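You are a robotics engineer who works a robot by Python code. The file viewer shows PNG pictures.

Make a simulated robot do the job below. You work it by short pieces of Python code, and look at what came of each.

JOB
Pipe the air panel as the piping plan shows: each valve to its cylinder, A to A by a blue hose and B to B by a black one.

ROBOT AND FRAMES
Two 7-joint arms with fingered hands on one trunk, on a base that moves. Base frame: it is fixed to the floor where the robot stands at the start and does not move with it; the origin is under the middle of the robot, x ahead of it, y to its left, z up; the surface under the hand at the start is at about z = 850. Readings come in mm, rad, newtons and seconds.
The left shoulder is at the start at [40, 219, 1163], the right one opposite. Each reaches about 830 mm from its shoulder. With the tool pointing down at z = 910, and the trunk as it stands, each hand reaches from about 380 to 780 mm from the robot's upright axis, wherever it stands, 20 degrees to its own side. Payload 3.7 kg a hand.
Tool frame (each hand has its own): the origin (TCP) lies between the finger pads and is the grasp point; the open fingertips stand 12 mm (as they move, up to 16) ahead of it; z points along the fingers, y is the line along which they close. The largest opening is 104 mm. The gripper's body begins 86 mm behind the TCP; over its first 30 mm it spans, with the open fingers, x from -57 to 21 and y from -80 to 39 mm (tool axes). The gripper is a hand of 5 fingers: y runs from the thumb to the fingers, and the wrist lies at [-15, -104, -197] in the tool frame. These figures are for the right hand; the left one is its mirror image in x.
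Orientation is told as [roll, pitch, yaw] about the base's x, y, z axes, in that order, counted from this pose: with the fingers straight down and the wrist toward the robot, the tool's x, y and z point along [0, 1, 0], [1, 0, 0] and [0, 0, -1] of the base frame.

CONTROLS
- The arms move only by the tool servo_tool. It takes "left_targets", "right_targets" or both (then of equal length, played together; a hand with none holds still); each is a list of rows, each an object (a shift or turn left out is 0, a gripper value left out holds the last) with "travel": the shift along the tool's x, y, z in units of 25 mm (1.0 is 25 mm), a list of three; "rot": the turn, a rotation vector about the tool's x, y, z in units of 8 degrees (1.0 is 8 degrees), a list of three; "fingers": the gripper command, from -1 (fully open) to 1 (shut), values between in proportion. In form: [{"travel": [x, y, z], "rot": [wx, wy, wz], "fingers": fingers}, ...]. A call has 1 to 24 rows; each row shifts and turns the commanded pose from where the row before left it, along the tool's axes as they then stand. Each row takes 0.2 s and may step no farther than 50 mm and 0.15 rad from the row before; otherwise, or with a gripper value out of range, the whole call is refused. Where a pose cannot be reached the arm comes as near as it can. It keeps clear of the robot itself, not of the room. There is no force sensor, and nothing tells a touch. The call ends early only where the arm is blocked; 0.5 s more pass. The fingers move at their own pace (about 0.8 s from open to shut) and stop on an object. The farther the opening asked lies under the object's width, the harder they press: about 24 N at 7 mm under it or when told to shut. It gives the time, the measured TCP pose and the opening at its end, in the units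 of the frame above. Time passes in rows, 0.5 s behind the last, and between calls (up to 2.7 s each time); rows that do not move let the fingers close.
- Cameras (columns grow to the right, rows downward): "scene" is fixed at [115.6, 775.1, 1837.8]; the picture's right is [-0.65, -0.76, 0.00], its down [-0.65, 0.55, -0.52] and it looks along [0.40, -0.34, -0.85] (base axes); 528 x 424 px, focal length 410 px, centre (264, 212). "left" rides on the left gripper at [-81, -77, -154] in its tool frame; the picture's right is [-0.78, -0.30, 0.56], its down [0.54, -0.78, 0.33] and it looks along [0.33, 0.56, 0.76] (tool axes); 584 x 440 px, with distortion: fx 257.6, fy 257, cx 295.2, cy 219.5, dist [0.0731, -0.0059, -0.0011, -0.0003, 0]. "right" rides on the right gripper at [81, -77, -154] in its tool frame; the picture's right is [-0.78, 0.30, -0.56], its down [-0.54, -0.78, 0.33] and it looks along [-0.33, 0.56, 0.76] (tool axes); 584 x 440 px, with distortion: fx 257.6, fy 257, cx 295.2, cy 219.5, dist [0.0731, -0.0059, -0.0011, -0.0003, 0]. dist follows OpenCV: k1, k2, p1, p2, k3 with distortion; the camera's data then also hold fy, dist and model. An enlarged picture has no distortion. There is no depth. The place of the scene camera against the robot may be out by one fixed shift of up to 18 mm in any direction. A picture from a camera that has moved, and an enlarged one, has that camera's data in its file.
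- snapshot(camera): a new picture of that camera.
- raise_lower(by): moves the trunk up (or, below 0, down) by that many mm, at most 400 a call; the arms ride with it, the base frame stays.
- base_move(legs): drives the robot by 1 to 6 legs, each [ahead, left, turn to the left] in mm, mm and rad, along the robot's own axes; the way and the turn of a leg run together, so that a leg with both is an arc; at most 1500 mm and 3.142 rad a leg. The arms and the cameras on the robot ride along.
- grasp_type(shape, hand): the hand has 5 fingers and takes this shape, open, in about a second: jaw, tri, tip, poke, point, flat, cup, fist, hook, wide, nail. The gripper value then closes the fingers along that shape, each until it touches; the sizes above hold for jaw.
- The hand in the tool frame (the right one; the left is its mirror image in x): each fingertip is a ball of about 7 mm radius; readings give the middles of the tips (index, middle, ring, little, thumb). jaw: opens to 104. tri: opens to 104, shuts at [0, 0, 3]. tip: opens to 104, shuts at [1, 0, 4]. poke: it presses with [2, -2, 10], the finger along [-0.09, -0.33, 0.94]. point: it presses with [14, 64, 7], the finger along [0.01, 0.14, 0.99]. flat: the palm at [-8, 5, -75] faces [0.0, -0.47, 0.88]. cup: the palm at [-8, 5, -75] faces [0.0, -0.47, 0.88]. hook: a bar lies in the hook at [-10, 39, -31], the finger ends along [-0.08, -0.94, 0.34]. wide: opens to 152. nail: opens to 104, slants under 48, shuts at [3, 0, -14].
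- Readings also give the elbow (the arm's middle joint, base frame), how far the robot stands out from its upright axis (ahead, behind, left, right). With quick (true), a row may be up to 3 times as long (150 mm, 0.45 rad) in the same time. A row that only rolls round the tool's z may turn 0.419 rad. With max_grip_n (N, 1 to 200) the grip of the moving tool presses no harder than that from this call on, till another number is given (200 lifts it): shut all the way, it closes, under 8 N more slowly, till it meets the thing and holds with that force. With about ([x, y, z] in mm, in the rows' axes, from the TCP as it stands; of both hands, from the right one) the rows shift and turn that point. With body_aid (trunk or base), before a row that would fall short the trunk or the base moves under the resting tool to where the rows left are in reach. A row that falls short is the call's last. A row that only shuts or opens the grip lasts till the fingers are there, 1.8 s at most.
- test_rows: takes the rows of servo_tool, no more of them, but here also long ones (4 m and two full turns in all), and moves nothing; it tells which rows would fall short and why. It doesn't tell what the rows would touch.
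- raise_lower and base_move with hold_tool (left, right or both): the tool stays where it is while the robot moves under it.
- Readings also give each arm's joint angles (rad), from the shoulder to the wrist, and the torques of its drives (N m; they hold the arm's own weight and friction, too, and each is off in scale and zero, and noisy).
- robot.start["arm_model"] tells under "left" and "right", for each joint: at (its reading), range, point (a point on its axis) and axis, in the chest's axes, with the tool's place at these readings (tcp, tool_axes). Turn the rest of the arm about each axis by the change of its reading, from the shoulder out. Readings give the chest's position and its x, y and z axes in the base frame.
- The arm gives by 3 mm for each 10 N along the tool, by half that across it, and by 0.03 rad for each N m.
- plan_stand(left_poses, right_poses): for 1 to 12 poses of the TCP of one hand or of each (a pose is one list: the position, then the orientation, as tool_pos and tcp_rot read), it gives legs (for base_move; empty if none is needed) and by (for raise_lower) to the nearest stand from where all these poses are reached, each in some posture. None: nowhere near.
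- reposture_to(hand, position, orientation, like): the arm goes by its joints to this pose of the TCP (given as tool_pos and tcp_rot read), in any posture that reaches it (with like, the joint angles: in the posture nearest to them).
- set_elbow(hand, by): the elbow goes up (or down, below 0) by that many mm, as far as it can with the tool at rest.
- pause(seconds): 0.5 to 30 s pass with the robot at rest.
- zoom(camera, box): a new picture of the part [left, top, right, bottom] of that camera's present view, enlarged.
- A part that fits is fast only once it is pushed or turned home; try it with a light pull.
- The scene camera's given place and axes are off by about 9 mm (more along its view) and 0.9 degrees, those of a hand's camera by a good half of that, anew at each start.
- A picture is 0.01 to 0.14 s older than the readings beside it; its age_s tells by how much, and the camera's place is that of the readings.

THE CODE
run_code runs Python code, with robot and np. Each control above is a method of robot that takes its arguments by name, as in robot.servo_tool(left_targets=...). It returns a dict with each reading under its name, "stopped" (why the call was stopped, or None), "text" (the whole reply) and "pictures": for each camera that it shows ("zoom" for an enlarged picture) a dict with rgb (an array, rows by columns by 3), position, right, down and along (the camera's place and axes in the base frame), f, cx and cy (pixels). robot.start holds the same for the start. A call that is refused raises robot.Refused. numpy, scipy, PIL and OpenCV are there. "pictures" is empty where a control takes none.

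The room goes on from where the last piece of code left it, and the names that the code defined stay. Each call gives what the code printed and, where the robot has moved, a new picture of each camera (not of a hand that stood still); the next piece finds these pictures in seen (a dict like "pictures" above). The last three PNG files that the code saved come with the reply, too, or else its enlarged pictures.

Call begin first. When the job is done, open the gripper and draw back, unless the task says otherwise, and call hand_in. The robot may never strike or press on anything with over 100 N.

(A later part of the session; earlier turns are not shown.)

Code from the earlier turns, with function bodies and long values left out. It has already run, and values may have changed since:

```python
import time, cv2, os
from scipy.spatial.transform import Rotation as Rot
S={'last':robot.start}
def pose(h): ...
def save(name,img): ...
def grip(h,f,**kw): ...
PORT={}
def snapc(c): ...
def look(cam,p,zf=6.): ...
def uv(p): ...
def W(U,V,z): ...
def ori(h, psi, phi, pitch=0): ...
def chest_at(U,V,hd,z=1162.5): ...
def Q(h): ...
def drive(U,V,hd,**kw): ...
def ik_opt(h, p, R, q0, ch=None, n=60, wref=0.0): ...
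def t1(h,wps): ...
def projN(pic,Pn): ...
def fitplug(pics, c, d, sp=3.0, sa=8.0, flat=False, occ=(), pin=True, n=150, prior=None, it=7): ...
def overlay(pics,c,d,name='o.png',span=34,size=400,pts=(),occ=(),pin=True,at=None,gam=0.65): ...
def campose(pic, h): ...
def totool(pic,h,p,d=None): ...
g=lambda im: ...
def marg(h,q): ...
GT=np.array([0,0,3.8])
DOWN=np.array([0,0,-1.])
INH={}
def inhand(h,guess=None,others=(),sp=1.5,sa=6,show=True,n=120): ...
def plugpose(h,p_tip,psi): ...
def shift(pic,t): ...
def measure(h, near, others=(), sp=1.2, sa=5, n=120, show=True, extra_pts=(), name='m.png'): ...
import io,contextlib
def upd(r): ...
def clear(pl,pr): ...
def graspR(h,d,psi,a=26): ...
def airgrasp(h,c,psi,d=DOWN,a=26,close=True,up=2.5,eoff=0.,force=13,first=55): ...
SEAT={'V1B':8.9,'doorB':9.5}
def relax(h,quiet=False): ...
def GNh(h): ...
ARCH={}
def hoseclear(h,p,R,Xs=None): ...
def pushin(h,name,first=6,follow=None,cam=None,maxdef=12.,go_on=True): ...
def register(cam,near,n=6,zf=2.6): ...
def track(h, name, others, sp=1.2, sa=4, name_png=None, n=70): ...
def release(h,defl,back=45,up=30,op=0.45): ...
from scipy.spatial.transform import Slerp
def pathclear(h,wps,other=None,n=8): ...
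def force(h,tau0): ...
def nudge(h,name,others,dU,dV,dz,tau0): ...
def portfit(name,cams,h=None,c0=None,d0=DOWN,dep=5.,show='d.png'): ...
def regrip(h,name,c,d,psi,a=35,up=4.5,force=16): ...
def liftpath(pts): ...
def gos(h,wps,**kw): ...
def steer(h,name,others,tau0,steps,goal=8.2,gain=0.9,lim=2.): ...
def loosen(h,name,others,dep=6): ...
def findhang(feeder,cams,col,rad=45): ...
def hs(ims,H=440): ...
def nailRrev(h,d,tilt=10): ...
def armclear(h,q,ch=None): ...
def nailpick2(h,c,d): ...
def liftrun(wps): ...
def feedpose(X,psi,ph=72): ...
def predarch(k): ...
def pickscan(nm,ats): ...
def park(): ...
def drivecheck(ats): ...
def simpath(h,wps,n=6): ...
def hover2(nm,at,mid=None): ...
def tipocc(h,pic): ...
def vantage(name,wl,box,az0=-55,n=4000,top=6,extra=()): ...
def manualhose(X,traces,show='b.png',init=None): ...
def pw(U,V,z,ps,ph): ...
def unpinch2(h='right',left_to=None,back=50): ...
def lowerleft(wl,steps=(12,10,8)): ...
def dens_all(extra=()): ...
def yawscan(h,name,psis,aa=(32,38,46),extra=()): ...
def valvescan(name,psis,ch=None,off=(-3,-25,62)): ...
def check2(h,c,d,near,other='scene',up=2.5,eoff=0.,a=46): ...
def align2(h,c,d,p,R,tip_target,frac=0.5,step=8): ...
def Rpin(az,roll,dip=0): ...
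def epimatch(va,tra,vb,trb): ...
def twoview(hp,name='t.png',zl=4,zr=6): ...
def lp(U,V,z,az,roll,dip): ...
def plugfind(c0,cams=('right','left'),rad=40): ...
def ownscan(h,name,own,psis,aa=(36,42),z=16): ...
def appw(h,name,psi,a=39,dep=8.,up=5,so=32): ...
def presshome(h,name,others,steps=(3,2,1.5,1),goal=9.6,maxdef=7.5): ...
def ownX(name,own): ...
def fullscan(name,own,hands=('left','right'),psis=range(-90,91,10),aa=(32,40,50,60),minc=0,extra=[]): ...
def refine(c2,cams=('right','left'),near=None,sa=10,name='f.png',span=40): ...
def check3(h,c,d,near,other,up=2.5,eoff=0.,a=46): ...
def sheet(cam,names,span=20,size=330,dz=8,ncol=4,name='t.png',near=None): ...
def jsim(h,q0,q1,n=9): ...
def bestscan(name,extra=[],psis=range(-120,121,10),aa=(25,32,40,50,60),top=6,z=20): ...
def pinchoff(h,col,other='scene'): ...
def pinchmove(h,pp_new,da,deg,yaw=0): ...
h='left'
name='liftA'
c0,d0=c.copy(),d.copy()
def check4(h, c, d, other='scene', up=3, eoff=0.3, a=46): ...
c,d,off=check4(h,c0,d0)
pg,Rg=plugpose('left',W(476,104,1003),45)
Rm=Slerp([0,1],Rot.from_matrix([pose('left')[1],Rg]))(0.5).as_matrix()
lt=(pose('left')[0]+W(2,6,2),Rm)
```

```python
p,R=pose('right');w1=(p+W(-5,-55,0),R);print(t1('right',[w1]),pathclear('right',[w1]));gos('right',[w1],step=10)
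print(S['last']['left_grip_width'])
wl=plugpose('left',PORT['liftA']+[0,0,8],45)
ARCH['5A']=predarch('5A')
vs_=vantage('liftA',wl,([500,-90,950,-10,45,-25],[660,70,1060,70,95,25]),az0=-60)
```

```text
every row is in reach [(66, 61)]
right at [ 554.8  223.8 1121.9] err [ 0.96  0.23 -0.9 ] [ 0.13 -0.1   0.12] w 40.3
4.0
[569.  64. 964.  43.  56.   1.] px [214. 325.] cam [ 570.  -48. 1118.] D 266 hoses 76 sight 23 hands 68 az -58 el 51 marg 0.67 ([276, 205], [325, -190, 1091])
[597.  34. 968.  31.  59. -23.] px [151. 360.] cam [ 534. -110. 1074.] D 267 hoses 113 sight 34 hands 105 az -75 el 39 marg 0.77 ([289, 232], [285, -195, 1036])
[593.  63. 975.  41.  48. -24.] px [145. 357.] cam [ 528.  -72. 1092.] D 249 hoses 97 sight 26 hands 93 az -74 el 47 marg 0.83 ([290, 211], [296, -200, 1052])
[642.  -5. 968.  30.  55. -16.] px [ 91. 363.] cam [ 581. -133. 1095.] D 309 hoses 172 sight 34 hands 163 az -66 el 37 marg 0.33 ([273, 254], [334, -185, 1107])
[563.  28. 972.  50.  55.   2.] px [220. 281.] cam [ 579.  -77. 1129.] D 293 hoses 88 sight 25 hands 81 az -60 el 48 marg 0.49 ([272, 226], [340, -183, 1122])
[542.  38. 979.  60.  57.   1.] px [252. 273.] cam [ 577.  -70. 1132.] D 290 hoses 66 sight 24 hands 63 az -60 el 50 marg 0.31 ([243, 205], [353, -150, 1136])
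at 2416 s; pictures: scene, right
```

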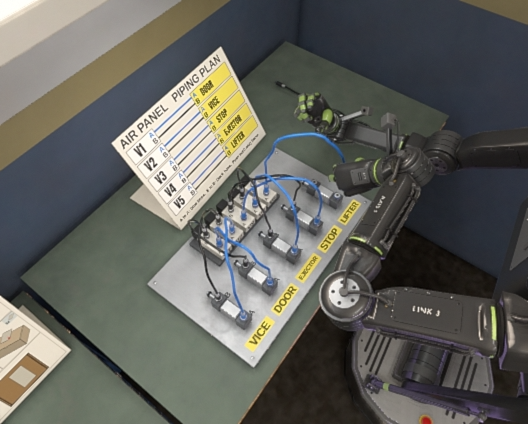

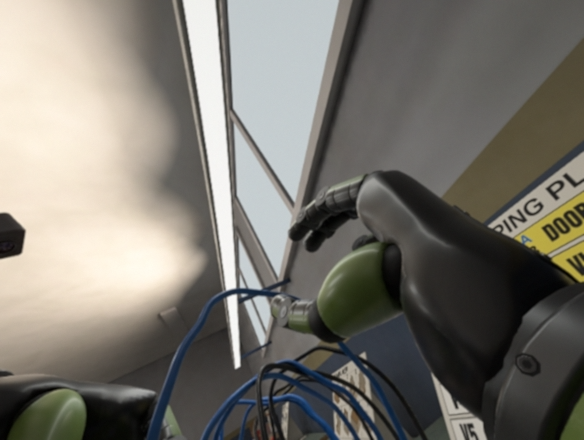

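```python
wps=[(W(595,30,1070),ori('right',25,75,-38)),vs_[1]];print(t1('right',wps),pathclear('right',wps),simpath('right',wps))
gos('right',wps,step=20,rstep=0.09);relax('right')
_=inhand('left',others=['right'],sp=2,sa=7)
```

```text
every row is in reach [(81, 57), (110, 102)] [(0.4, 139, 207, [289, -191, 1038]), (0.68, 233, 247, [286, -199, 1038])]
right at [574.1 172.  970. ] err [-1.41 -0.4  -1.77] [-0.05  0.06 -0.19] w 40.3
right relax [ 0.79  0.42 -0.38  0.81  2.   -1.24 -0.65] -> [ 0.79  0.42 -0.38  0.81  2.   -1.24 -0.65] aim [ 0.79  0.42 -0.39  0.82  2.   -1.23 -0.64] dz 1
left in hand [ 3.8  -0.09  3.32] [0.58 0.02 0.82] a=35.3 [0.47, 0.55] w 5.7
at 2420 s; pictures: scene, right, ih_left.png
```

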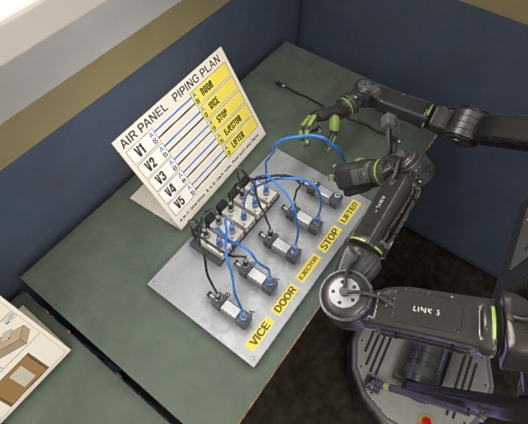

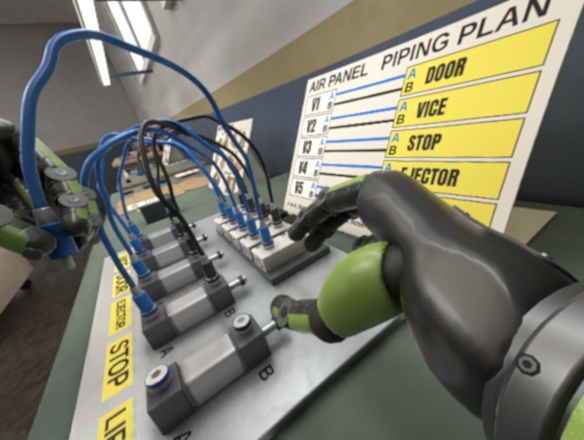

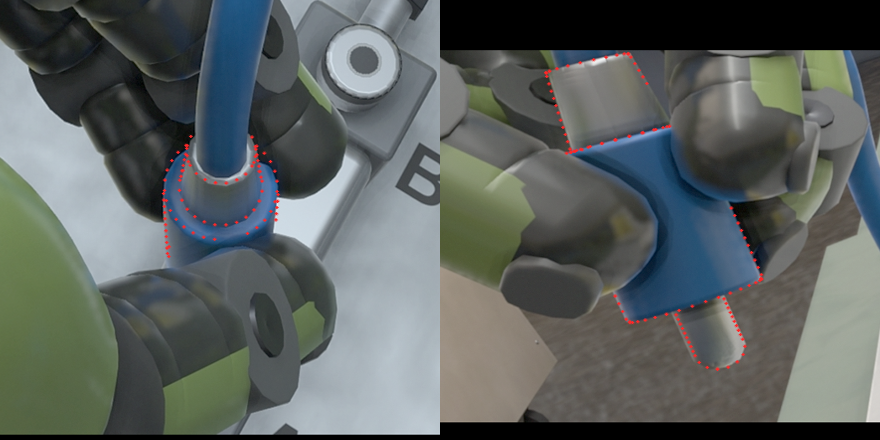

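```python
del ARCH['5A']
wl=[plugpose('left',PORT[name]+[0,0,z_],45) for z_ in(70,35,10)];print(t1('left',wl),pathclear('left',wl),simpath('left',wl))
lowerleft(wl)
c,d,p,R=measure('left',PORT[name],['right'],sp=2,sa=7)
```

```text
every row is in reach [(104, 26), (101, 23), (102, 19)] [(0.29, 134, 181, [302, 407, 1136]), (0.3, 131, 179, [296, 407, 1120]), (0.36, 128, 176, [291, 406, 1108])]
[479.  97. 999.] 4.4 0.33 ([143, 148], [308, 405, 1163])
[479.  96. 964.] 5.1 0.38 ([138, 135], [305, 406, 1148])
[482.  97. 938.] 4.3 0.37 ([134, 128], [301, 405, 1135])
 reg left [0.13 0.69 0.01] ['pliftA', 'llift1', 'liftB', 'pliftB', 'v5A'] res 0.3
 reg right [ 1.05 -0.39  0.26] ['pstopA', 'pliftB', 'pstopB'] res 0.9
left in hand [ 4.84 -0.58  3.43] [0.55 0.02 0.84] [0.43, 0.45] w 4.3 | tip-port [1.17 0.34 9.21] tilt [ 1.4 -2. ]
at 2426 s; pictures: scene, left, m.png
```

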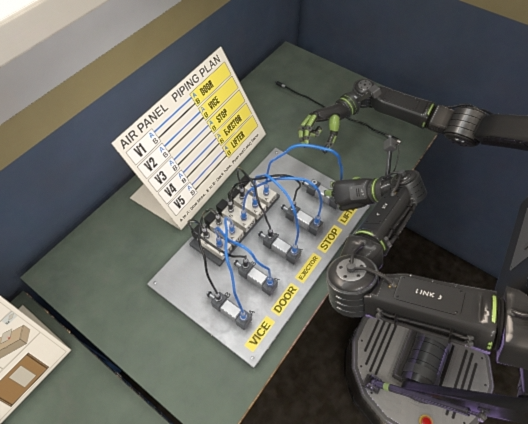

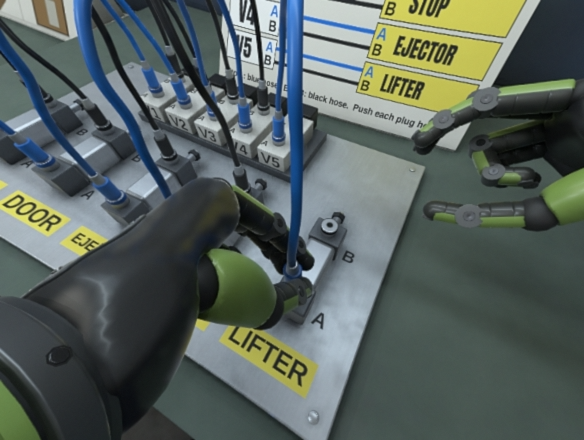

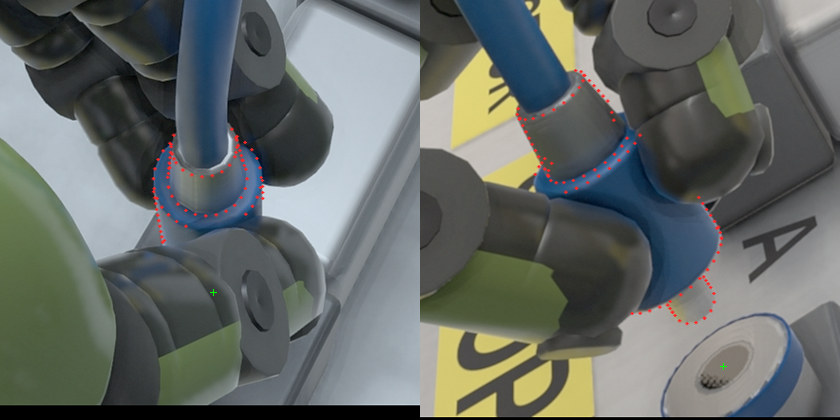

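```python
align2(h,c,d,p,R,PORT[name]+[0,0,3.5],frac=0.6)
c,d,p,R=measure(h,PORT[name],['right'],name='c.png')
S['tau0']=np.array(S['last'][h+'_joint torques'][:4])
t,cmd=pushin(h,name,first=5,go_on=False)
c,d,p,R,s=track(h,name,['right'],name_png='m.png');dep=-(c+20.5*d-PORT[name])[2];print('depth',dep,np.degrees(uv(d)[:2]),S['defl'],force(h,S['tau0']))
if dep>1.0:dep=steer(h,name,['right'],S['tau0'],(2.5,2.5,2,1.5),goal=4.3)
```

```text
reg left [-0.49  0.97  0.09] ['pliftA', 'llift1', 'liftB', 'pliftB', 'v5A', 'v4A'] res 0.7
 reg right [ 1.01 -0.41  0.34] ['pstopA', 'pliftB', 'pstopB'] res 1.0
left in hand [ 4.8  -0.34  3.23] [0.55 0.02 0.83] [0.47, 0.41] w 4.3 | tip-port [0.11 0.82 3.42] tilt [ 0.5 -0.1]
 centred [-0.39  0.22  2.21] 1
cmd -2.8 [-0.29  0.4  -1.71] [13.05, -1.31, 5.26, 1.57] 3.5
first step: not clearly in
depth 1.4245068230862898 [-0.45 -1.55] 1.0771273484563153 [-1.  0. -2.]
[-0. -0.] 2.5 defl 1.6 depth 2.5 tilt [-1.  -0.9] a 34 mid 15.6 [0.46, 0.39] 3.7 F [-3.  2. -3.]
[-0. -0.] 2.5 defl 3.6 depth 3.6 tilt [ 0. -2.] a 33 mid 13.4 [0.47, 0.4] 4.4 F [-1.  1. -5.]
[ 0.  -0.6] 2 defl 3.4 depth 4.2 tilt [ 0.8 -0.7] a 33 mid 11.9 [0.43, 0.41] 4.5 F [-0.  0. -7.]
[ 0. -0.] 1.5 defl 4.2 depth 4.6 tilt [-0.3 -1.1] a 34 mid 10.9 [0.45, 0.39] 5.0 F [-1. -0. -8.]
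at 2431 s; pictures: scene, left, c.png, m.png
```

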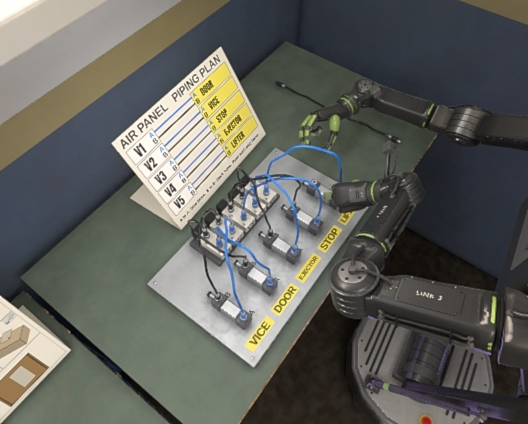

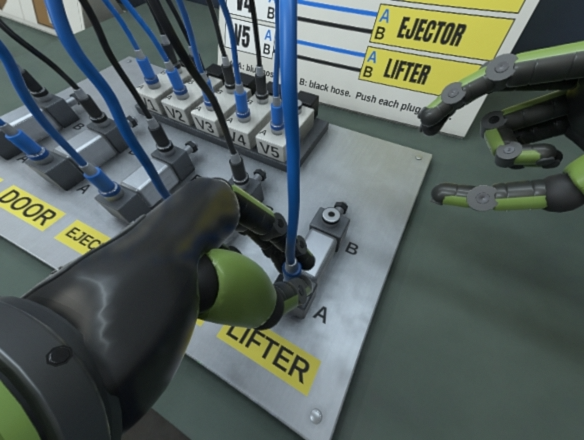

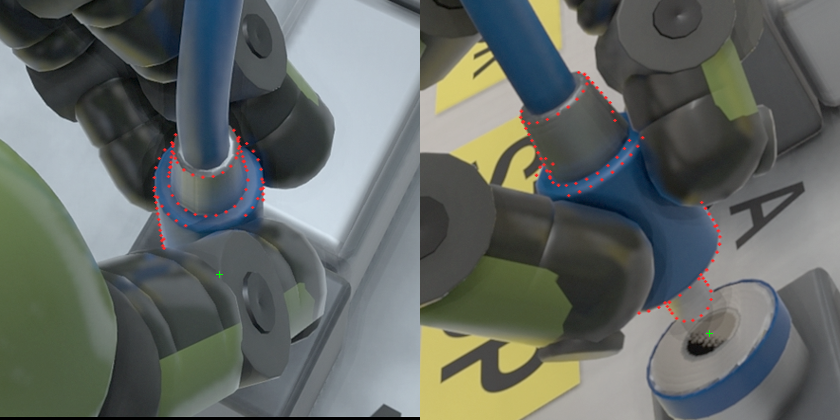

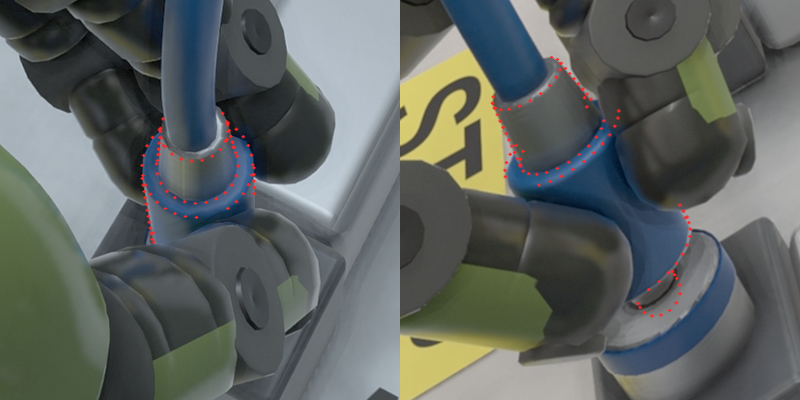

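```python
c,d=loosen(h,name,['right'],dep=dep)
if abs(d[2])>np.cos(np.radians(7)):
    regrip(h,name,c,d,45,a=37,up=5,force=17)
    dep=steer(h,name,['right'],S['tau0'],(3.5,3.5,3,2.5,2.5,2,2),gain=0.6,lim=1.3,goal=9.2)
```

```text
liftA depth 4.9 tilt [ 0.4 -2.3] [0.46, 0.44]
off [ 0.8 -0.2 -0.4]
off [-0.5  0.9  0. ]
index [10.7  2.8 26. ] r 11.1
middle [ 1.4 13.1 14.8] r 13.2
ring [-47.1  41.7  60.9] r 62.9
little [-57.6  50.4  57.7] r 76.6
thumb [-9.2 -5.1 22.1] r 10.5
[ 0.3 -0.7] 3.5 defl 2.2 depth 4.8 tilt [-0.3 -3.5] a 35 mid 13.2 [0.44, 0.39] 7.7 F [-0. -2. -6.]
[-0.1 -0.7] 3.5 defl 3.8 depth 5.1 tilt [-3.4 -4.3] a 36 mid 12.4 [0.47, 0.38] 8.0 F [  3.  -5. -12.]
[-0.7 -0.9] 3 defl 7.0 depth 6.1 tilt [-2.3 -3.9] a 36 mid 11.4 [0.44, 0.37] 7.3 F [  2.  -5. -15.]
[-0.5 -0.8] 2.5 defl 5.0 depth 9.7 tilt [-2.2 -2.4] a 37 mid 7.5 [0.46, 0.36] 7.3 F [ -1.  -3. -11.]
at 2441 s; pictures: scene, left, d.png, m.png
```

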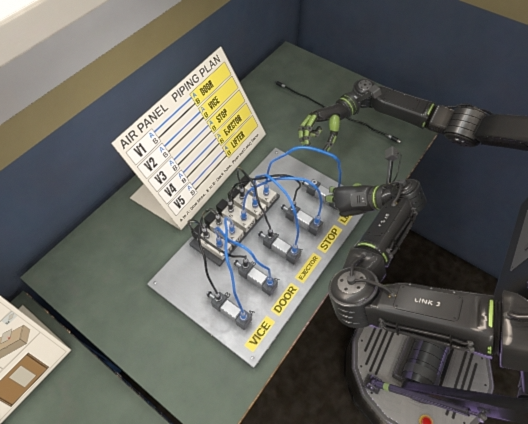

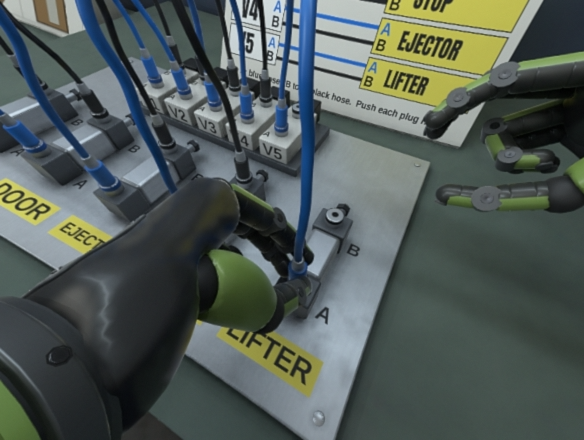

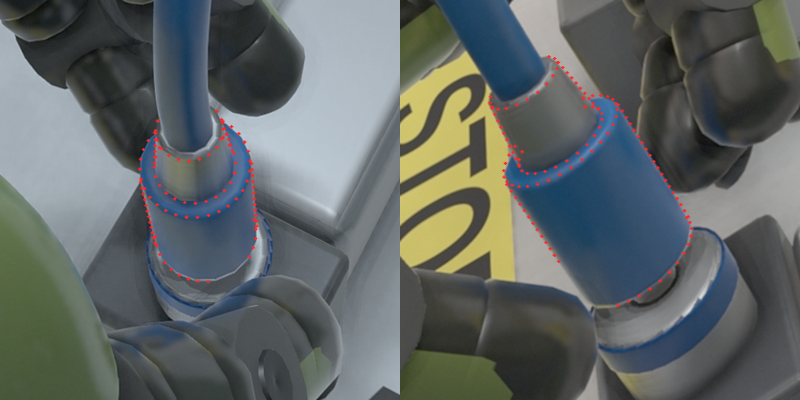

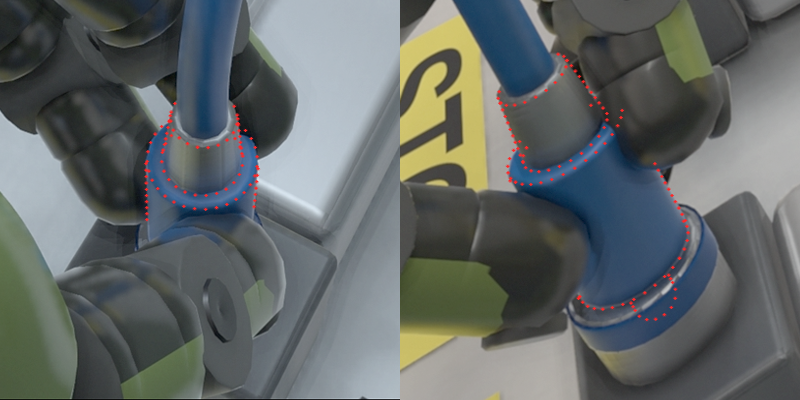

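```python
nudge(h,name,['right'],-0.4,-0.5,2,S['tau0']);nudge(h,name,['right'],0.6,1.2,-4,S['tau0'])
release(h,S['defl']-1,45,30,op=0.45);c,d=portfit(name,['left','right'],'left',dep=9.5);SEAT[name]=round(-(c+20.5*d-PORT[name])[2],1)
sheet('right',['liftA','stopA','ejA','V5A'])
```

```text
(-0.4, -0.5, 2) defl 7.7 depth 10.2 tilt [-0.4 -3.5] a 35 c [1.5 0.4 6.4] [0.42, 0.36] 7.2 F [ -4.  -2. -12.]
(0.6, 1.2, -4) defl 3.8 depth 10.4 tilt [ 0.2 -3.2] a 35 c [1.6 0.7 6.9] [0.44, 0.37] 6.9 F [-3. -2. -6.]
liftA depth 9.9 tilt [ 0.9 -1.5] [0.46, 0.42]
at 2446 s; pictures: scene, left, m.png, d.png, t.png
```

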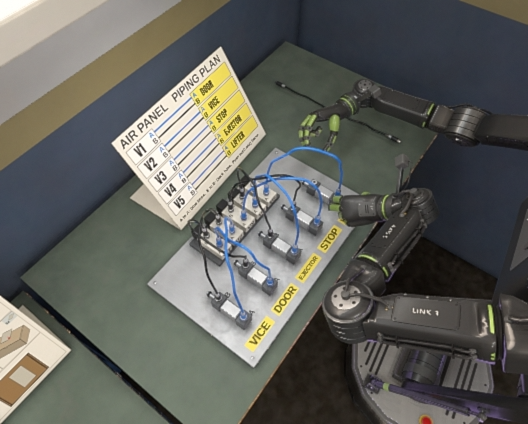

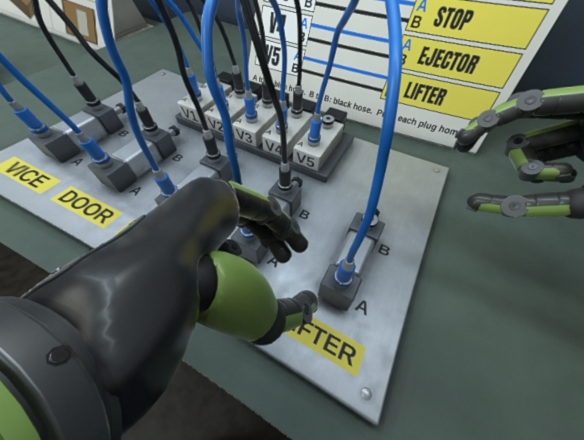

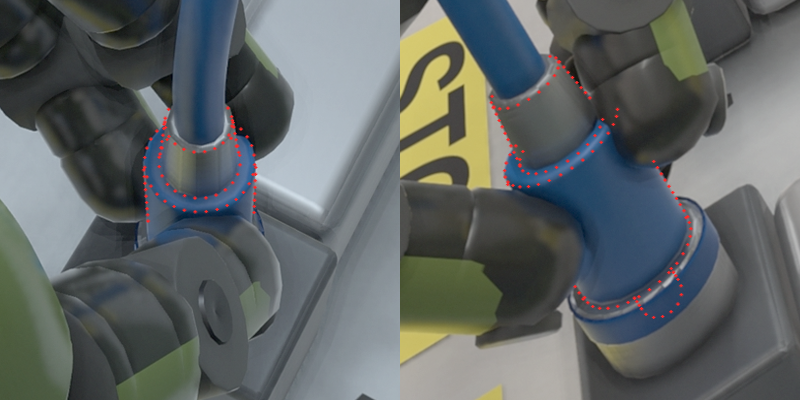

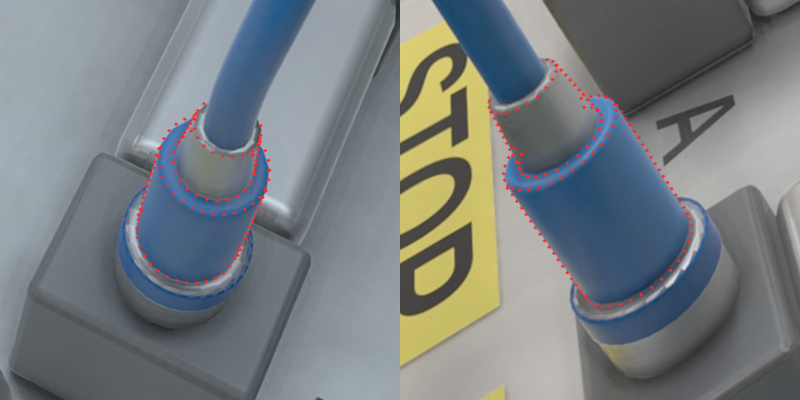

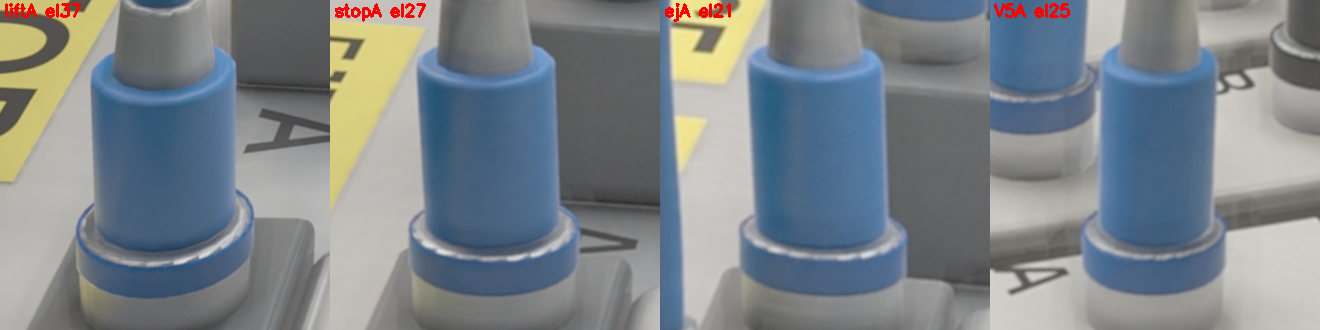

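```python
X=predarch('5A')
with contextlib.redirect_stdout(io.StringIO()):tr=register('right',PORT['liftB'])
vs=[shift(snapc('right'),tr),look('scene',W(560,150,1000),4)];S['views']=vs
ims=[]
for v in vs:
    im=g(v['rgb']).copy()
    for q in projN(v,X):cv2.circle(im,(int(q[0]),int(q[1])),2,(255,0,0),-1)
    ims.append(im)
save('t.png',hs(ims))
```

```text
at 2446 s; pictures: t.png
```

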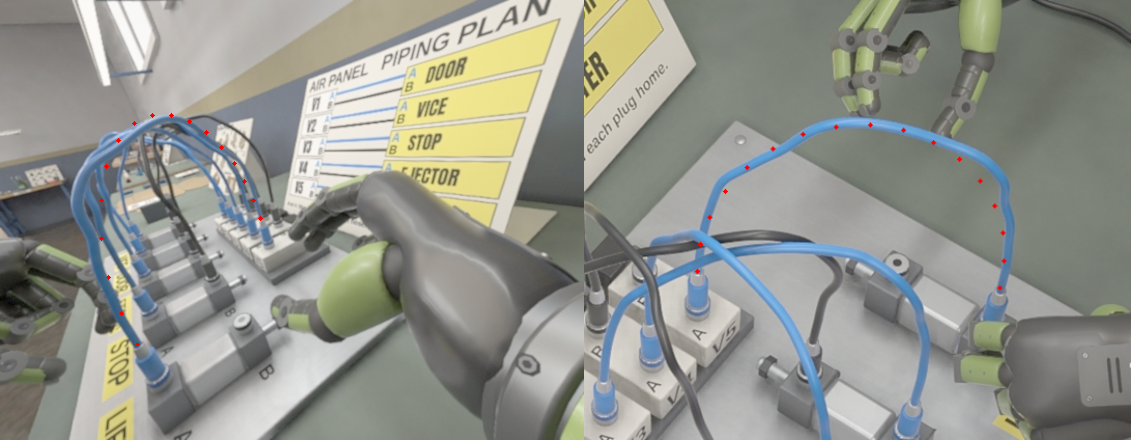

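```python
ARCH['5A']=manualhose(X,[[(261,218),(255,195),(245,172),(228,153),(205,135),(178,122),(150,121),(122,135),(95,163),(80,195),(90,240),(105,285),(138,345)],[(698,271),(705,230),(713,185),(740,165),(775,150),(815,130),(860,121),(905,128),(955,145),(995,168),(1007,210),(1006,250),(1001,288)]],init=X[1:-1])
yawscan('right','V5B',(10,20,30,40,50),(36,42,48))
yawscan('right','liftB',(-10,5,20,35,50),(36,42,48))
for nm in('V5B','liftB'):
    for psi in(20,35):
        R=graspR('right',DOWN,psi,42);print(nm,psi,hoseclear('right',PORT[nm]+[0,0,16]-R@GT,R,dens_all()))
```

```text
[[641, 207, 944], [642, 202, 970], [640, 199, 996], [637, 196, 1021], [625, 186, 1041], [610, 175, 1056], [594, 163, 1072], [575, 152, 1084], [554, 142, 1088], [532, 130, 1082], [513, 119, 1071], [497, 109, 1055], [489, 105, 1033], [484, 103, 1009], [481, 101, 985], [480, 99, 961], [479, 97, 936]] 398.3315680527603
V5B 10 [(36, 5, 5), (42, 8, 5), (48, 10, 5)]
V5B 20 [(36, 12, 5), (42, 14, 5), (48, 17, 5)]
V5B 30 [(36, 18, 5), (42, 21, 5), (48, 24, 5)]
V5B 40 [(36, 25, 5), (42, 27, 0), (48, 27, 0)]
V5B 50 [(36, 27, 0), (42, 27, 0), (48, 27, 0)]
liftB -10 [(36, 9, 6), (42, 13, 6), (48, 17, 6)]
liftB 5 [(36, 26, 6), (42, 31, 5), (48, 32, 5)]
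liftB 20 [(36, 39, 5), (42, 41, 5), (48, 43, 5)]
liftB 35 [(36, 50, 5), (42, 52, 5), (48, 54, 5)]
liftB 50 [(36, 58, 0), (42, 58, 0), (48, 58, 0)]
V5B 20 [26 47 57 67 61 17 27 51 66 73 23 52]
V5B 35 [ 27  41  59  61  69  27  38  62  83 101  44  77]
liftB 20 [ 57  84  86  98  91  41  47  77  95 122  65  95]
liftB 35 [ 58  85  92 103 100  52  62  90 111 137  78 109]
at 2446 s; pictures: b.png
```

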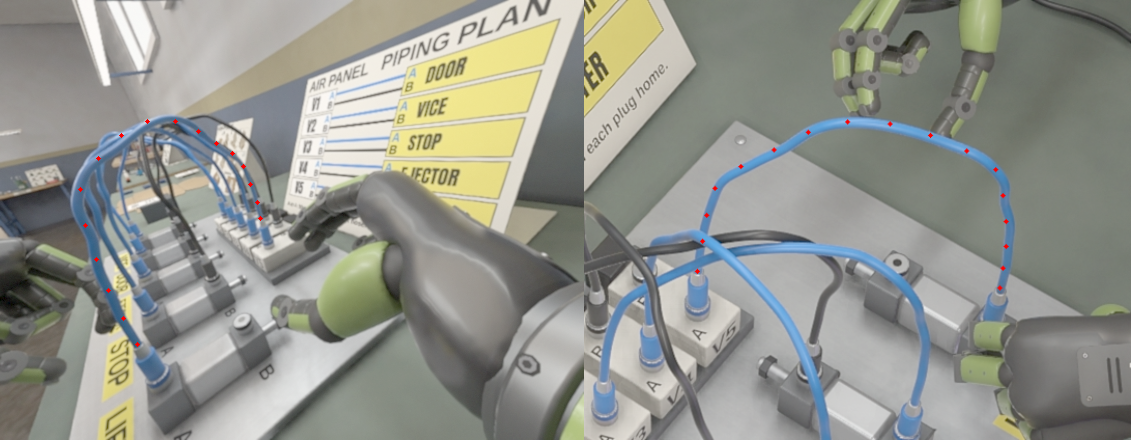

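```python
p,R=pose('left');wps=[(p+W(-20,0,40),R),(W(420,150,1120),ori('left',22,40))];print(t1('left',wps),pathclear('left',wps),simpath('left',wps));gos('left',wps,step=20)
wps=[pw(580,10,1080,15,55),pw(560,0,1200,5,55)];print(t1('right',wps),pathclear('right',wps),simpath('right',wps));gos('right',wps,step=30)
park()
pickscan('k4',[(0,105,-30),(0,105,-35),(0,105,-42),(10,105,-38)])
drivecheck([(-8,112,-10),(-4,108,-22),(0,105,-38)])
```

```text
every row is in reach [(147, 25), (164, 43)] [(0.19, 141, 187, [285, 438, 1124]), (0.2, 149, 202, [256, 527, 1206])]
left at [ 372.7  245.3 1119.7] err [ 1.22 -2.22  0.3 ] [0.11 0.22 0.14] w 27.8
every row is in reach [(185, 105), (178, 106)] [(0.87, 239, 320, [265, -295, 1098]), (0.79, 264, 290, [265, -323, 1150])]
right at [ 545.2  131.2 1199.4] err [-1.16  0.66 -1.12] [-0.04 -0.07  0.04] w 40.3
[(190, 158), (179, 199)]
[(159, 76), (159, 181)]
left relax [ 1.69  0.88 -0.95  1.61  1.74 -1.61  0.24] -> [ 2.01  0.96 -1.42  1.61  1.94 -1.4   0.18] aim [ 1.99  0.96 -1.41  1.61  1.94 -1.4   0.17] dz 47
[ 1.06  0.76 -0.06  2.06  1.4  -1.74  1.28] [541.0, 289.0, 536.0, 513.0]
(0, 105, -30) [(0.17, 113, 989), (0.3, 91, 995), (0.44, 59, 1019), (0.54, 38, 1057), (0.57, 33, 1104), (0.55, 47, 1153), (0.36, 80, 1201)] [398, 163, 1080]
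(0, 105, -35) [(0.21, 114, 976), (0.11, 131, 979), (0.49, 62, 997), (0.62, 34, 1032), (0.69, 20, 1078), (0.7, 26, 1129), (0.54, 55, 1180), (0.23, 94, 1225)] [410, 166, 1066]
(0, 105, -42) [(0.29, 113, 960), (0.18, 131, 964), (0.55, 63, 976), (0.72, 29, 1009), (0.83, 3, 1053), (0.88, 3, 1103), (0.73, 28, 1154), (0.42, 67, 1203), (0.17, 101, 1240)] [435, 167, 1066]
(10, 105, -38) [(0.26, 107, 966), (0.37, 89, 969), (0.55, 49, 991), (0.69, 20, 1028), (0.76, 5, 1076), (0.77, 14, 1127), (0.56, 49, 1179), (0.27, 87, 1224)] [437, 166, 1076]
(-8, 112, -10) [('left', [493.0, 231.0, 1273.0], 'minV', 193, 'arm', 261, 'hand', 173), ('right', [387.0, -157.0, 1292.0], 'minV', -443, 'arm', 488, 'hand', 353)]
(-4, 108, -22) [('left', [511.0, 120.0, 1273.0], 'minV', 77, 'arm', 197, 'hand', 172), ('right', [327.0, -237.0, 1292.0], 'minV', -472, 'arm', 542, 'hand', 433)]
(0, 105, -38) [('left', [498.0, -25.0, 1273.0], 'minV', -75, 'arm', 187, 'hand', 230), ('right', [223.0, -318.0, 1292.0], 'minV', -474, 'arm', 588, 'hand', 540)]
at 2458 s; pictures: scene, right, left
```

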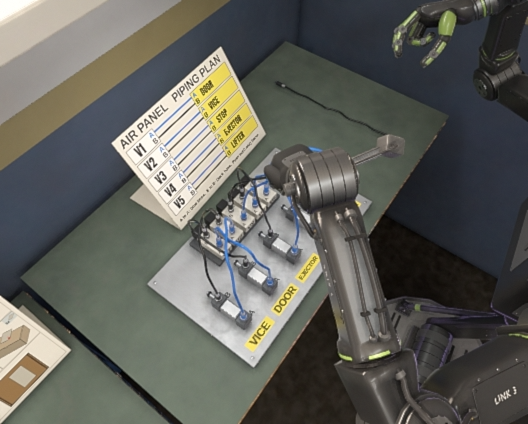

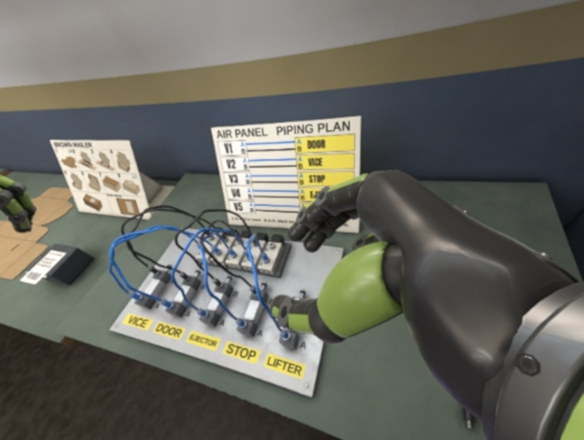

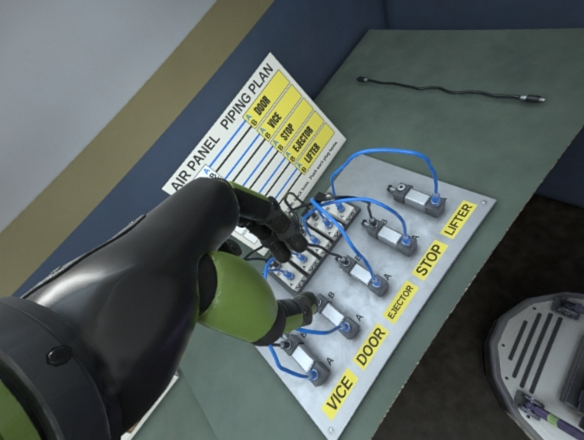

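```python
c,d=hover2('k4',(-4,106,-35),mid=(-8,112,-15))
print(Q('left').round(2),armclear('left',Q('left')))
Rn=nailRrev('left',d);print(simpath('left',[(c-Rn@GNh('left'),Rn)]))
```

```text
base [ -4.03 111.04] -15.5 None
base [ -7.99 109.93] -34.7 None
every row is in reach [(150, 212), (147, 185)]
[ 459. -216. 1150.] [ 1.82  0.4  -1.57  1.41  1.62 -1.07  0.26] ([171, 183], [448, 180, 1306])
[ 455. -231.  900.] [ 1.41  0.32 -1.78  1.37  1.13 -0.67  0.25] ([65, 64], [446, 153, 1184])
[ 456.63 -226.25  855.5 ] [-1.    0.01  0.  ] [0.38]
[ 1.41  0.32 -1.78  1.37  1.13 -0.67  0.25] ([65, 64], [446, 153, 1184])
[(0.7, 36, 361, [436, 149, 1151])]
at 2473 s; pictures: scene, right, left, o.png
```

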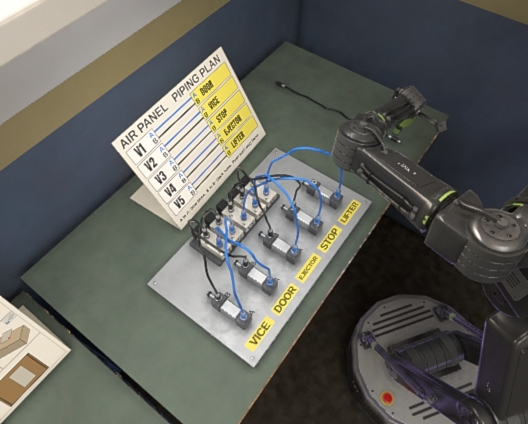

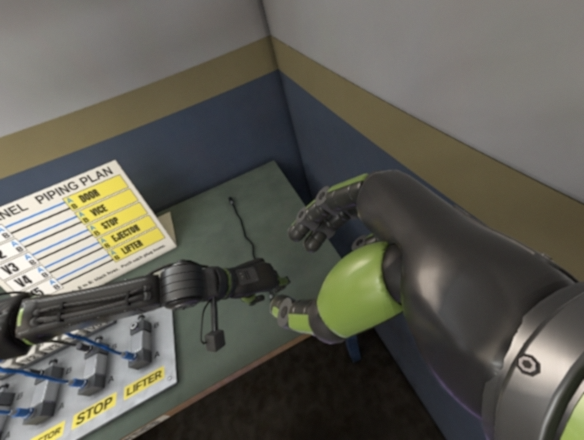

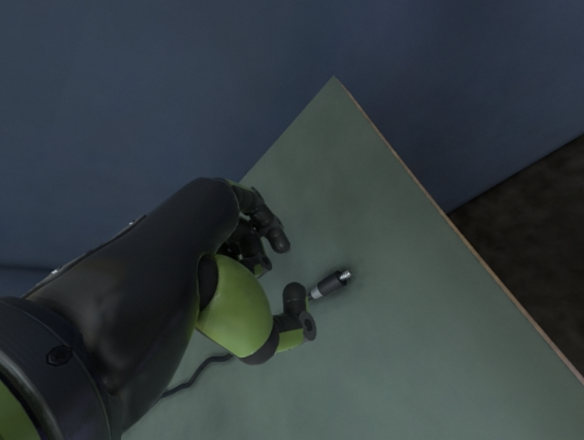

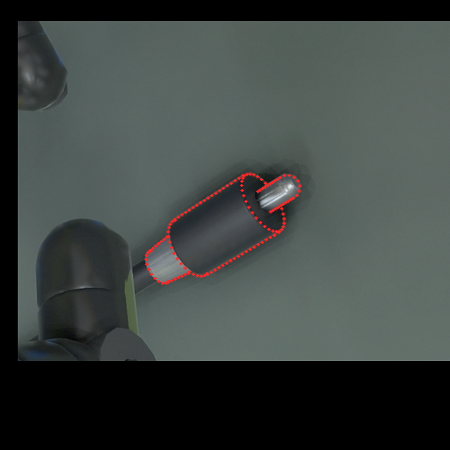

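```python
upd(robot.set_elbow(hand='left',by=20.));print(armclear('left',Q('left')))
nailpick2('left',c,d)
U_,V_=455,-226
wps=liftpath([(U_+10,V_,1000,-82,12),(U_,V_+3,1130,-62,32),(U_,V_+6,1220,-45,50),(U_,V_+12,1320,-32,62),(U_+20,V_+70,1420,-22,72)])
print(t1('left',wps),simpath('left',wps))
```

```text
([82, 80], [446, 145, 1206])
left at [ 502.  -111.9  869.3] err [-0.34 -1.42  2.19] [ 0.1  -0.18 -0.25] w 23.9
[ 456.34 -226.24  855.5 ] [-1.    0.02  0.  ] [0.32] ([65, 57], [444, 148, 1183])
above [-0.96  0.72 -7.29] 863.2 [0.39]
down at 857.5
w 10.3
w 8.7 [-2.4, 11.6, -14.5] [-3.2, -13.9, -15.1]
every row is in reach [(0.71, 62, 366, [456, 173, 1222]), (0.82, 98, 344, [463, 213, 1269]), (0.95, 129, 347, [463, 256, 1295]), (0.84, 160, 351, [450, 282, 1339]), (0.78, 208, 355, [434, 334, 1360])]
at 2482 s; pictures: scene, left, t.png
```

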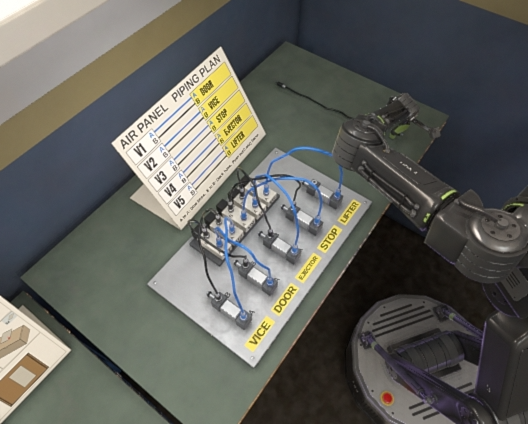

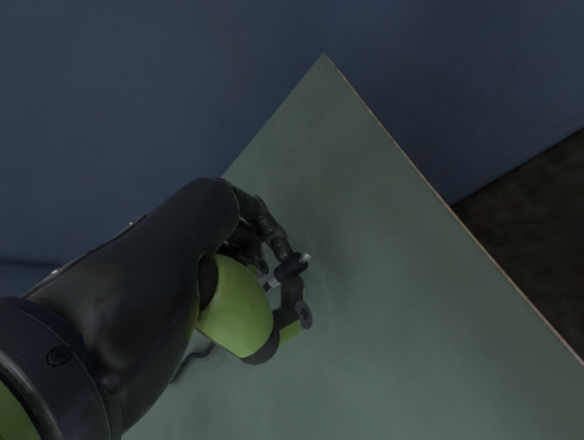

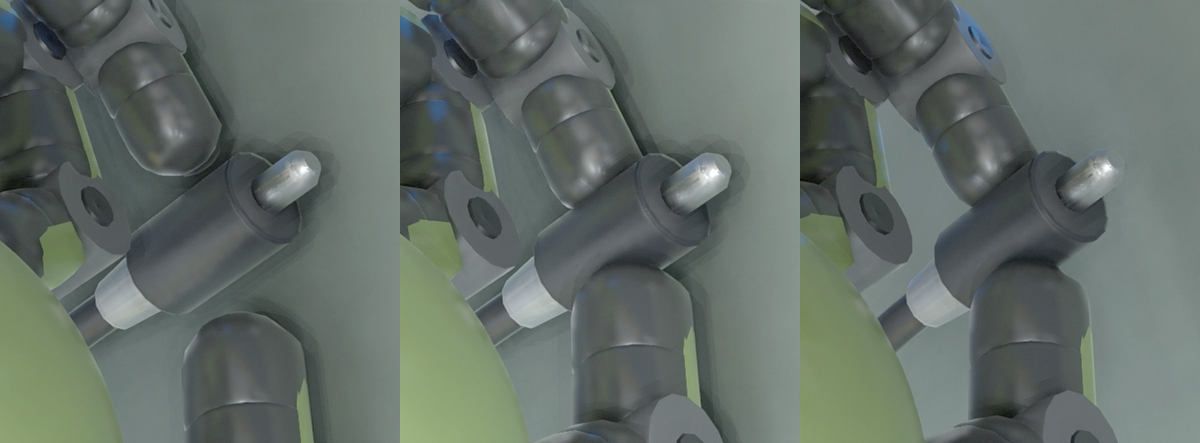

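```python
liftrun(wps)
cz=S['last']['chest position'][2]
for at in[(25,170,6),(30,160,8),(20,170,10)]:
    print(at);valvescan('V5B',(28,35),chest_at(*at,cz),off=(3,-28,62))
    for psi in (20,35,45):
        w=feedpose(PORT['V5B']+W(3,-28,62),psi);q,ok=ik_opt('left',*w,Q('left'),chest_at(*at,cz));print('  feed',psi,ok,round(marg('left',q),2),q.round(2),armclear('left',q,chest_at(*at,cz)))
```

```text
[ 465. -226. 1001.] 8.6 [ 1.5   0.39 -1.61  1.26  1.72 -0.84  0.03] ([88, 89], [456, 172, 1216])
[ 456. -224. 1129.] 8.6 [ 1.66  0.52 -1.52  1.38  1.84 -0.87  0.52] ([117, 129], [464, 211, 1259])
[ 455. -219. 1222.] 8.6 [ 1.75  0.65 -1.49  1.57  1.75 -0.73  1.06] ([138, 150], [465, 255, 1281])
[ 455. -215. 1319.] 8.6 [ 1.93  0.69 -1.53  1.66  1.58 -0.66  1.57] ([186, 198], [454, 276, 1325])
[ 474. -155. 1420.] 8.6 [ 2.07  0.83 -1.46  1.73  1.52 -0.73  1.84] ([216, 228], [440, 327, 1345])
(25, 170, 6)
28 [(35, 0, 0.51, 104, 1124), (21, 5, 0.48, 68, 1118), (21, 5, 0.51, 66, 1117)]
35 [(35, 0, None, 92, 1170), (25, 5, None, 56, 1154), (25, 5, None, 55, 1150)]
  feed 20 True 0.63 [ 1.82  0.22 -1.2   1.06  1.26 -0.78  1.67] ([217, 228], [335, 473, 1319])
  feed 35 True 0.58 [ 1.83  0.18 -1.2   1.17  0.85 -0.97  2.1 ] ([217, 229], [338, 460, 1321])
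  feed 45 True 0.51 [ 1.82  0.11 -1.16  1.17  0.65 -1.15  2.25] ([211, 223], [343, 438, 1318])
(30, 160, 8)
28 [(35, 0, 0.66, 112, 1111), (21, 5, 0.64, 78, 1108), (21, 5, 0.66, 75, 1107)]
35 [(35, 0, 0.27, 104, 1147), (25, 5, 0.27, 68, 1134), (25, 5, 0.34, 68, 1130)]
  feed 20 True 0.61 [ 1.82  0.2  -1.19  1.05  1.29 -0.77  1.64] ([219, 229], [331, 468, 1318])
  feed 35 True 0.57 [ 1.83  0.17 -1.2   1.17  0.87 -0.96  2.08] ([219, 231], [334, 456, 1321])
  feed 45 True 0.51 [ 1.85  0.11 -1.21  1.17  0.7  -1.12  2.27] ([221, 233], [336, 438, 1326])
(20, 170, 10)
28 [(35, 0, 0.64, 109, 1114), (21, 5, 0.63, 75, 1109), (21, 5, 0.65, 71, 1105)]
35 [(35, 0, 0.2, 98, 1155), (25, 5, 0.24, 64, 1137), (25, 5, 0.32, 65, 1131)]
  feed 20 True 0.51 [ 1.87  0.11 -1.27  0.92  1.41 -0.7   1.57] ([240, 248], [314, 458, 1332])
  feed 35 True 0.49 [ 1.89  0.08 -1.3   1.04  0.96 -0.86  2.08] ([244, 255], [314, 450, 1338])
  feed 45 True 0.43 [ 1.91  0.02 -1.31  1.05  0.78 -1.02  2.28] ([247, 259], [316, 431, 1342])
at 2491 s; pictures: scene, left, t.png
```

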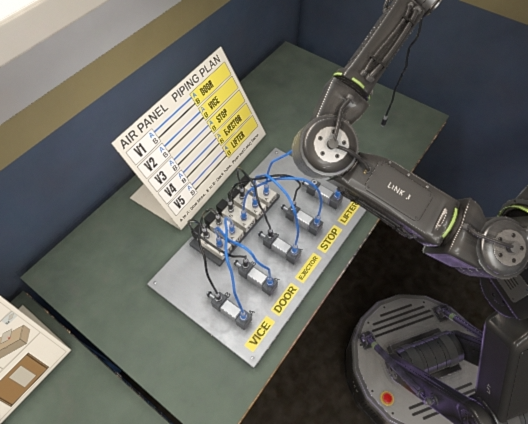

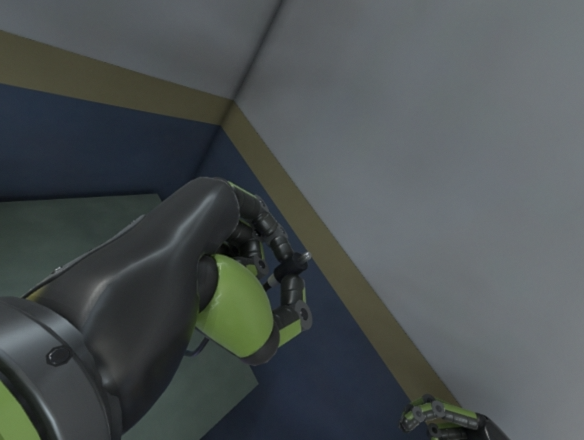

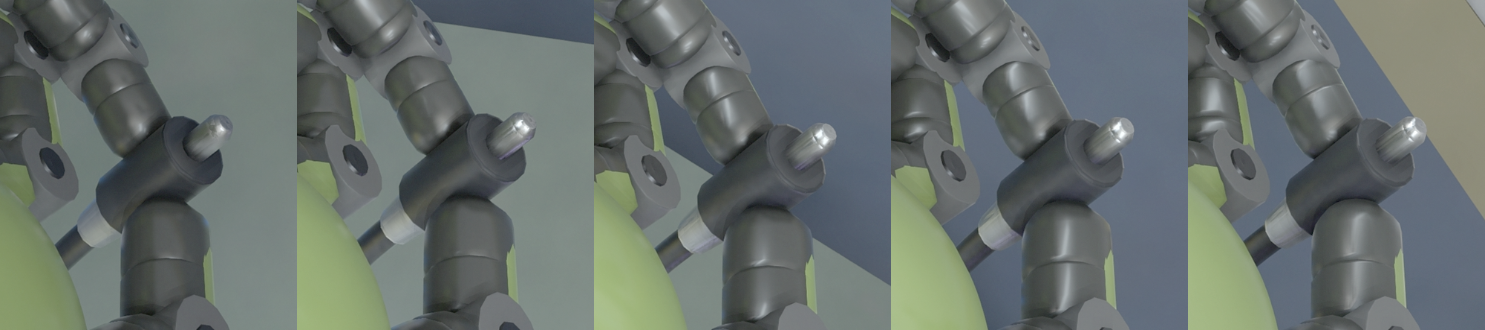

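```python
drive(20,130,-22);print(uv(pose('left')[0]),S['last']['left_grip_width'])
w=feedpose(W(660,40,985),12);print(t1('left',[w]),simpath('left',[w]));gos('left',[w],step=18,rstep=0.07)
drive(26,148,-7,hold_tool='left');print(Q('left').round(2),uv(pose('left')[0]),S['last']['left_grip_width'])
w=feedpose(W(685,115,985),30);print(t1('left',[w]),simpath('left',[w]));gos('left',[w],step=18,rstep=0.07)
drive(30,160,8,hold_tool='left');print(Q('left').round(2),uv(pose('left')[0]),S['last']['left_grip_width'],clear(pose('left'),pose('right')),armclear('left',Q('left')))
```

```text
base [ 22.86 124.69] -22.4 None
[ 548.11  -22.69 1419.6 ] 8.6
every row is in reach [(0.81, 201, 398, [411, 431, 1352])]
left at [ 640.6  172.9 1421. ] err [0.8  0.65 1.81] [ 0.09 -0.15 -0.01] w 8.5
base [ 23.64 149.59] -6.9 None
[ 2.02  0.35 -1.5   1.22  1.33 -0.7   1.94] [ 663.71   19.52 1423.5 ] 8.6
every row is in reach [(0.7, 237, 343, [360, 447, 1376])]
left at [ 653.9  256.4 1421.6] err [-0.38 -0.58  1.21] [-0.39 -0.14  0.11] w 8.6
base [ 32.6  163.49] 7.9 None
[ 2.05  0.05 -1.53  1.03  1.16 -0.76  2.16] [ 695.97   96.85 1421.5 ] 8.6 (156, (np.int64(6), np.int64(3))) ([274, 286], [321, 414, 1379])
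at 2503 s; pictures: scene, right, left
```

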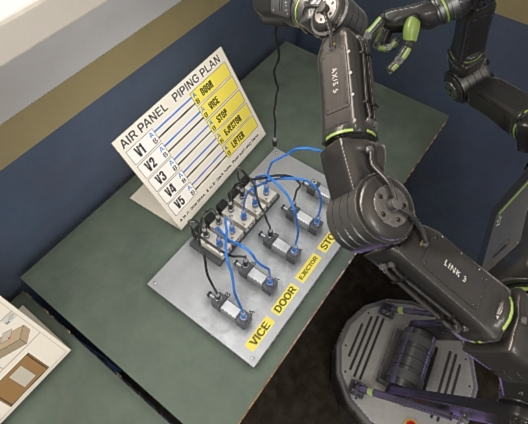

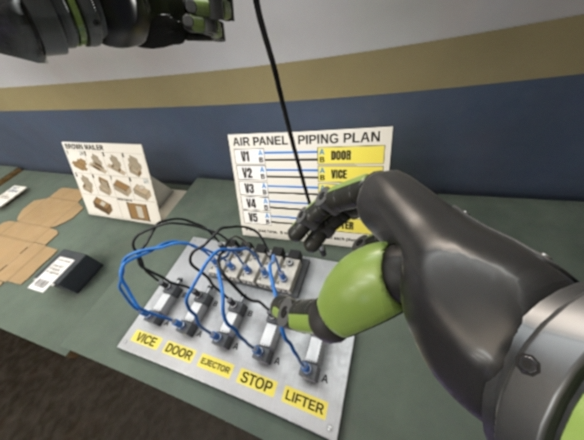

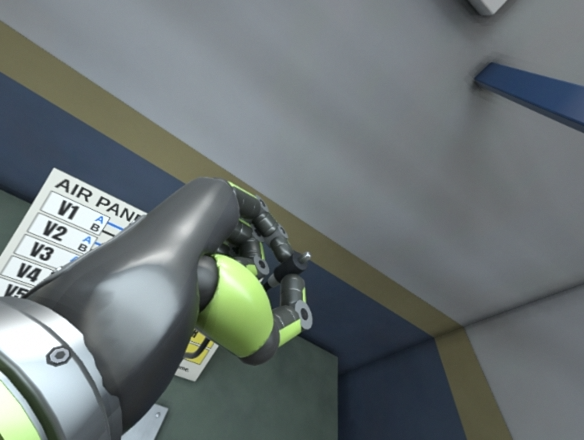

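```python
X=PORT['V5B']+W(-3,-22,62);w=feedpose(X,38);print(t1('left',[w]),simpath('left',[w]));gos('left',[w],step=15,rstep=0.07)
upd(robot.set_elbow(hand='left',by=float(1262-S['last']['left_elbow'][2])));print(Q('left').round(2),armclear('left',Q('left')),S['last']['left_grip_width'])
Rg=graspR('right',DOWN,28,46);wps=[(W(580,10,1130),ori('right',15,48)),(X+W(15,-88,12)-Rg@GT,Rg)];print(t1('right',wps),pathclear('right',wps),simpath('right',wps))
gos('right',wps,step=30);relax('right');grip('right',0.35,max_grip_n=8);upd(robot.pause(seconds=1.5))
c,d=findhang('left',['right','scene'],'black')
```

```text
every row is in reach [(0.49, 273, 256, [308, 469, 1379])]
left at [ 635.6  325.8 1409.7] err [ 1.14 -0.18  1.3 ] [ 0.07 -0.1  -0.31] w 8.6
[ 1.64  0.05 -0.8   1.24  0.56 -1.22  1.94] ([162, 174], [356, 424, 1265]) 8.5
every row is in reach [(194, 119), (238, 101)] [(0.32, 269, 214, [309, -225, 1055]), (0.55, 155, 269, [386, -107, 1091])]
right at [659.4 252.7 984.8] err [-1.49  1.17  3.03] [ 0.07 -0.09 -0.22] w 40.3
right relax [ 1.05  0.32 -0.3   0.69  1.34 -1.32 -0.19] -> [ 1.12  0.44 -0.74  0.7   1.74 -1.17 -0.18] aim [ 1.13  0.43 -0.75  0.67  1.75 -1.16 -0.19] dz 22
[681.86 182.7  978.89] [ 0.   -0.02 -1.  ] [0.38, 0.43] [0.8 0.8] offset [ -12.   15. -432.]
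at 2514 s; pictures: scene, right, left, f.png
```

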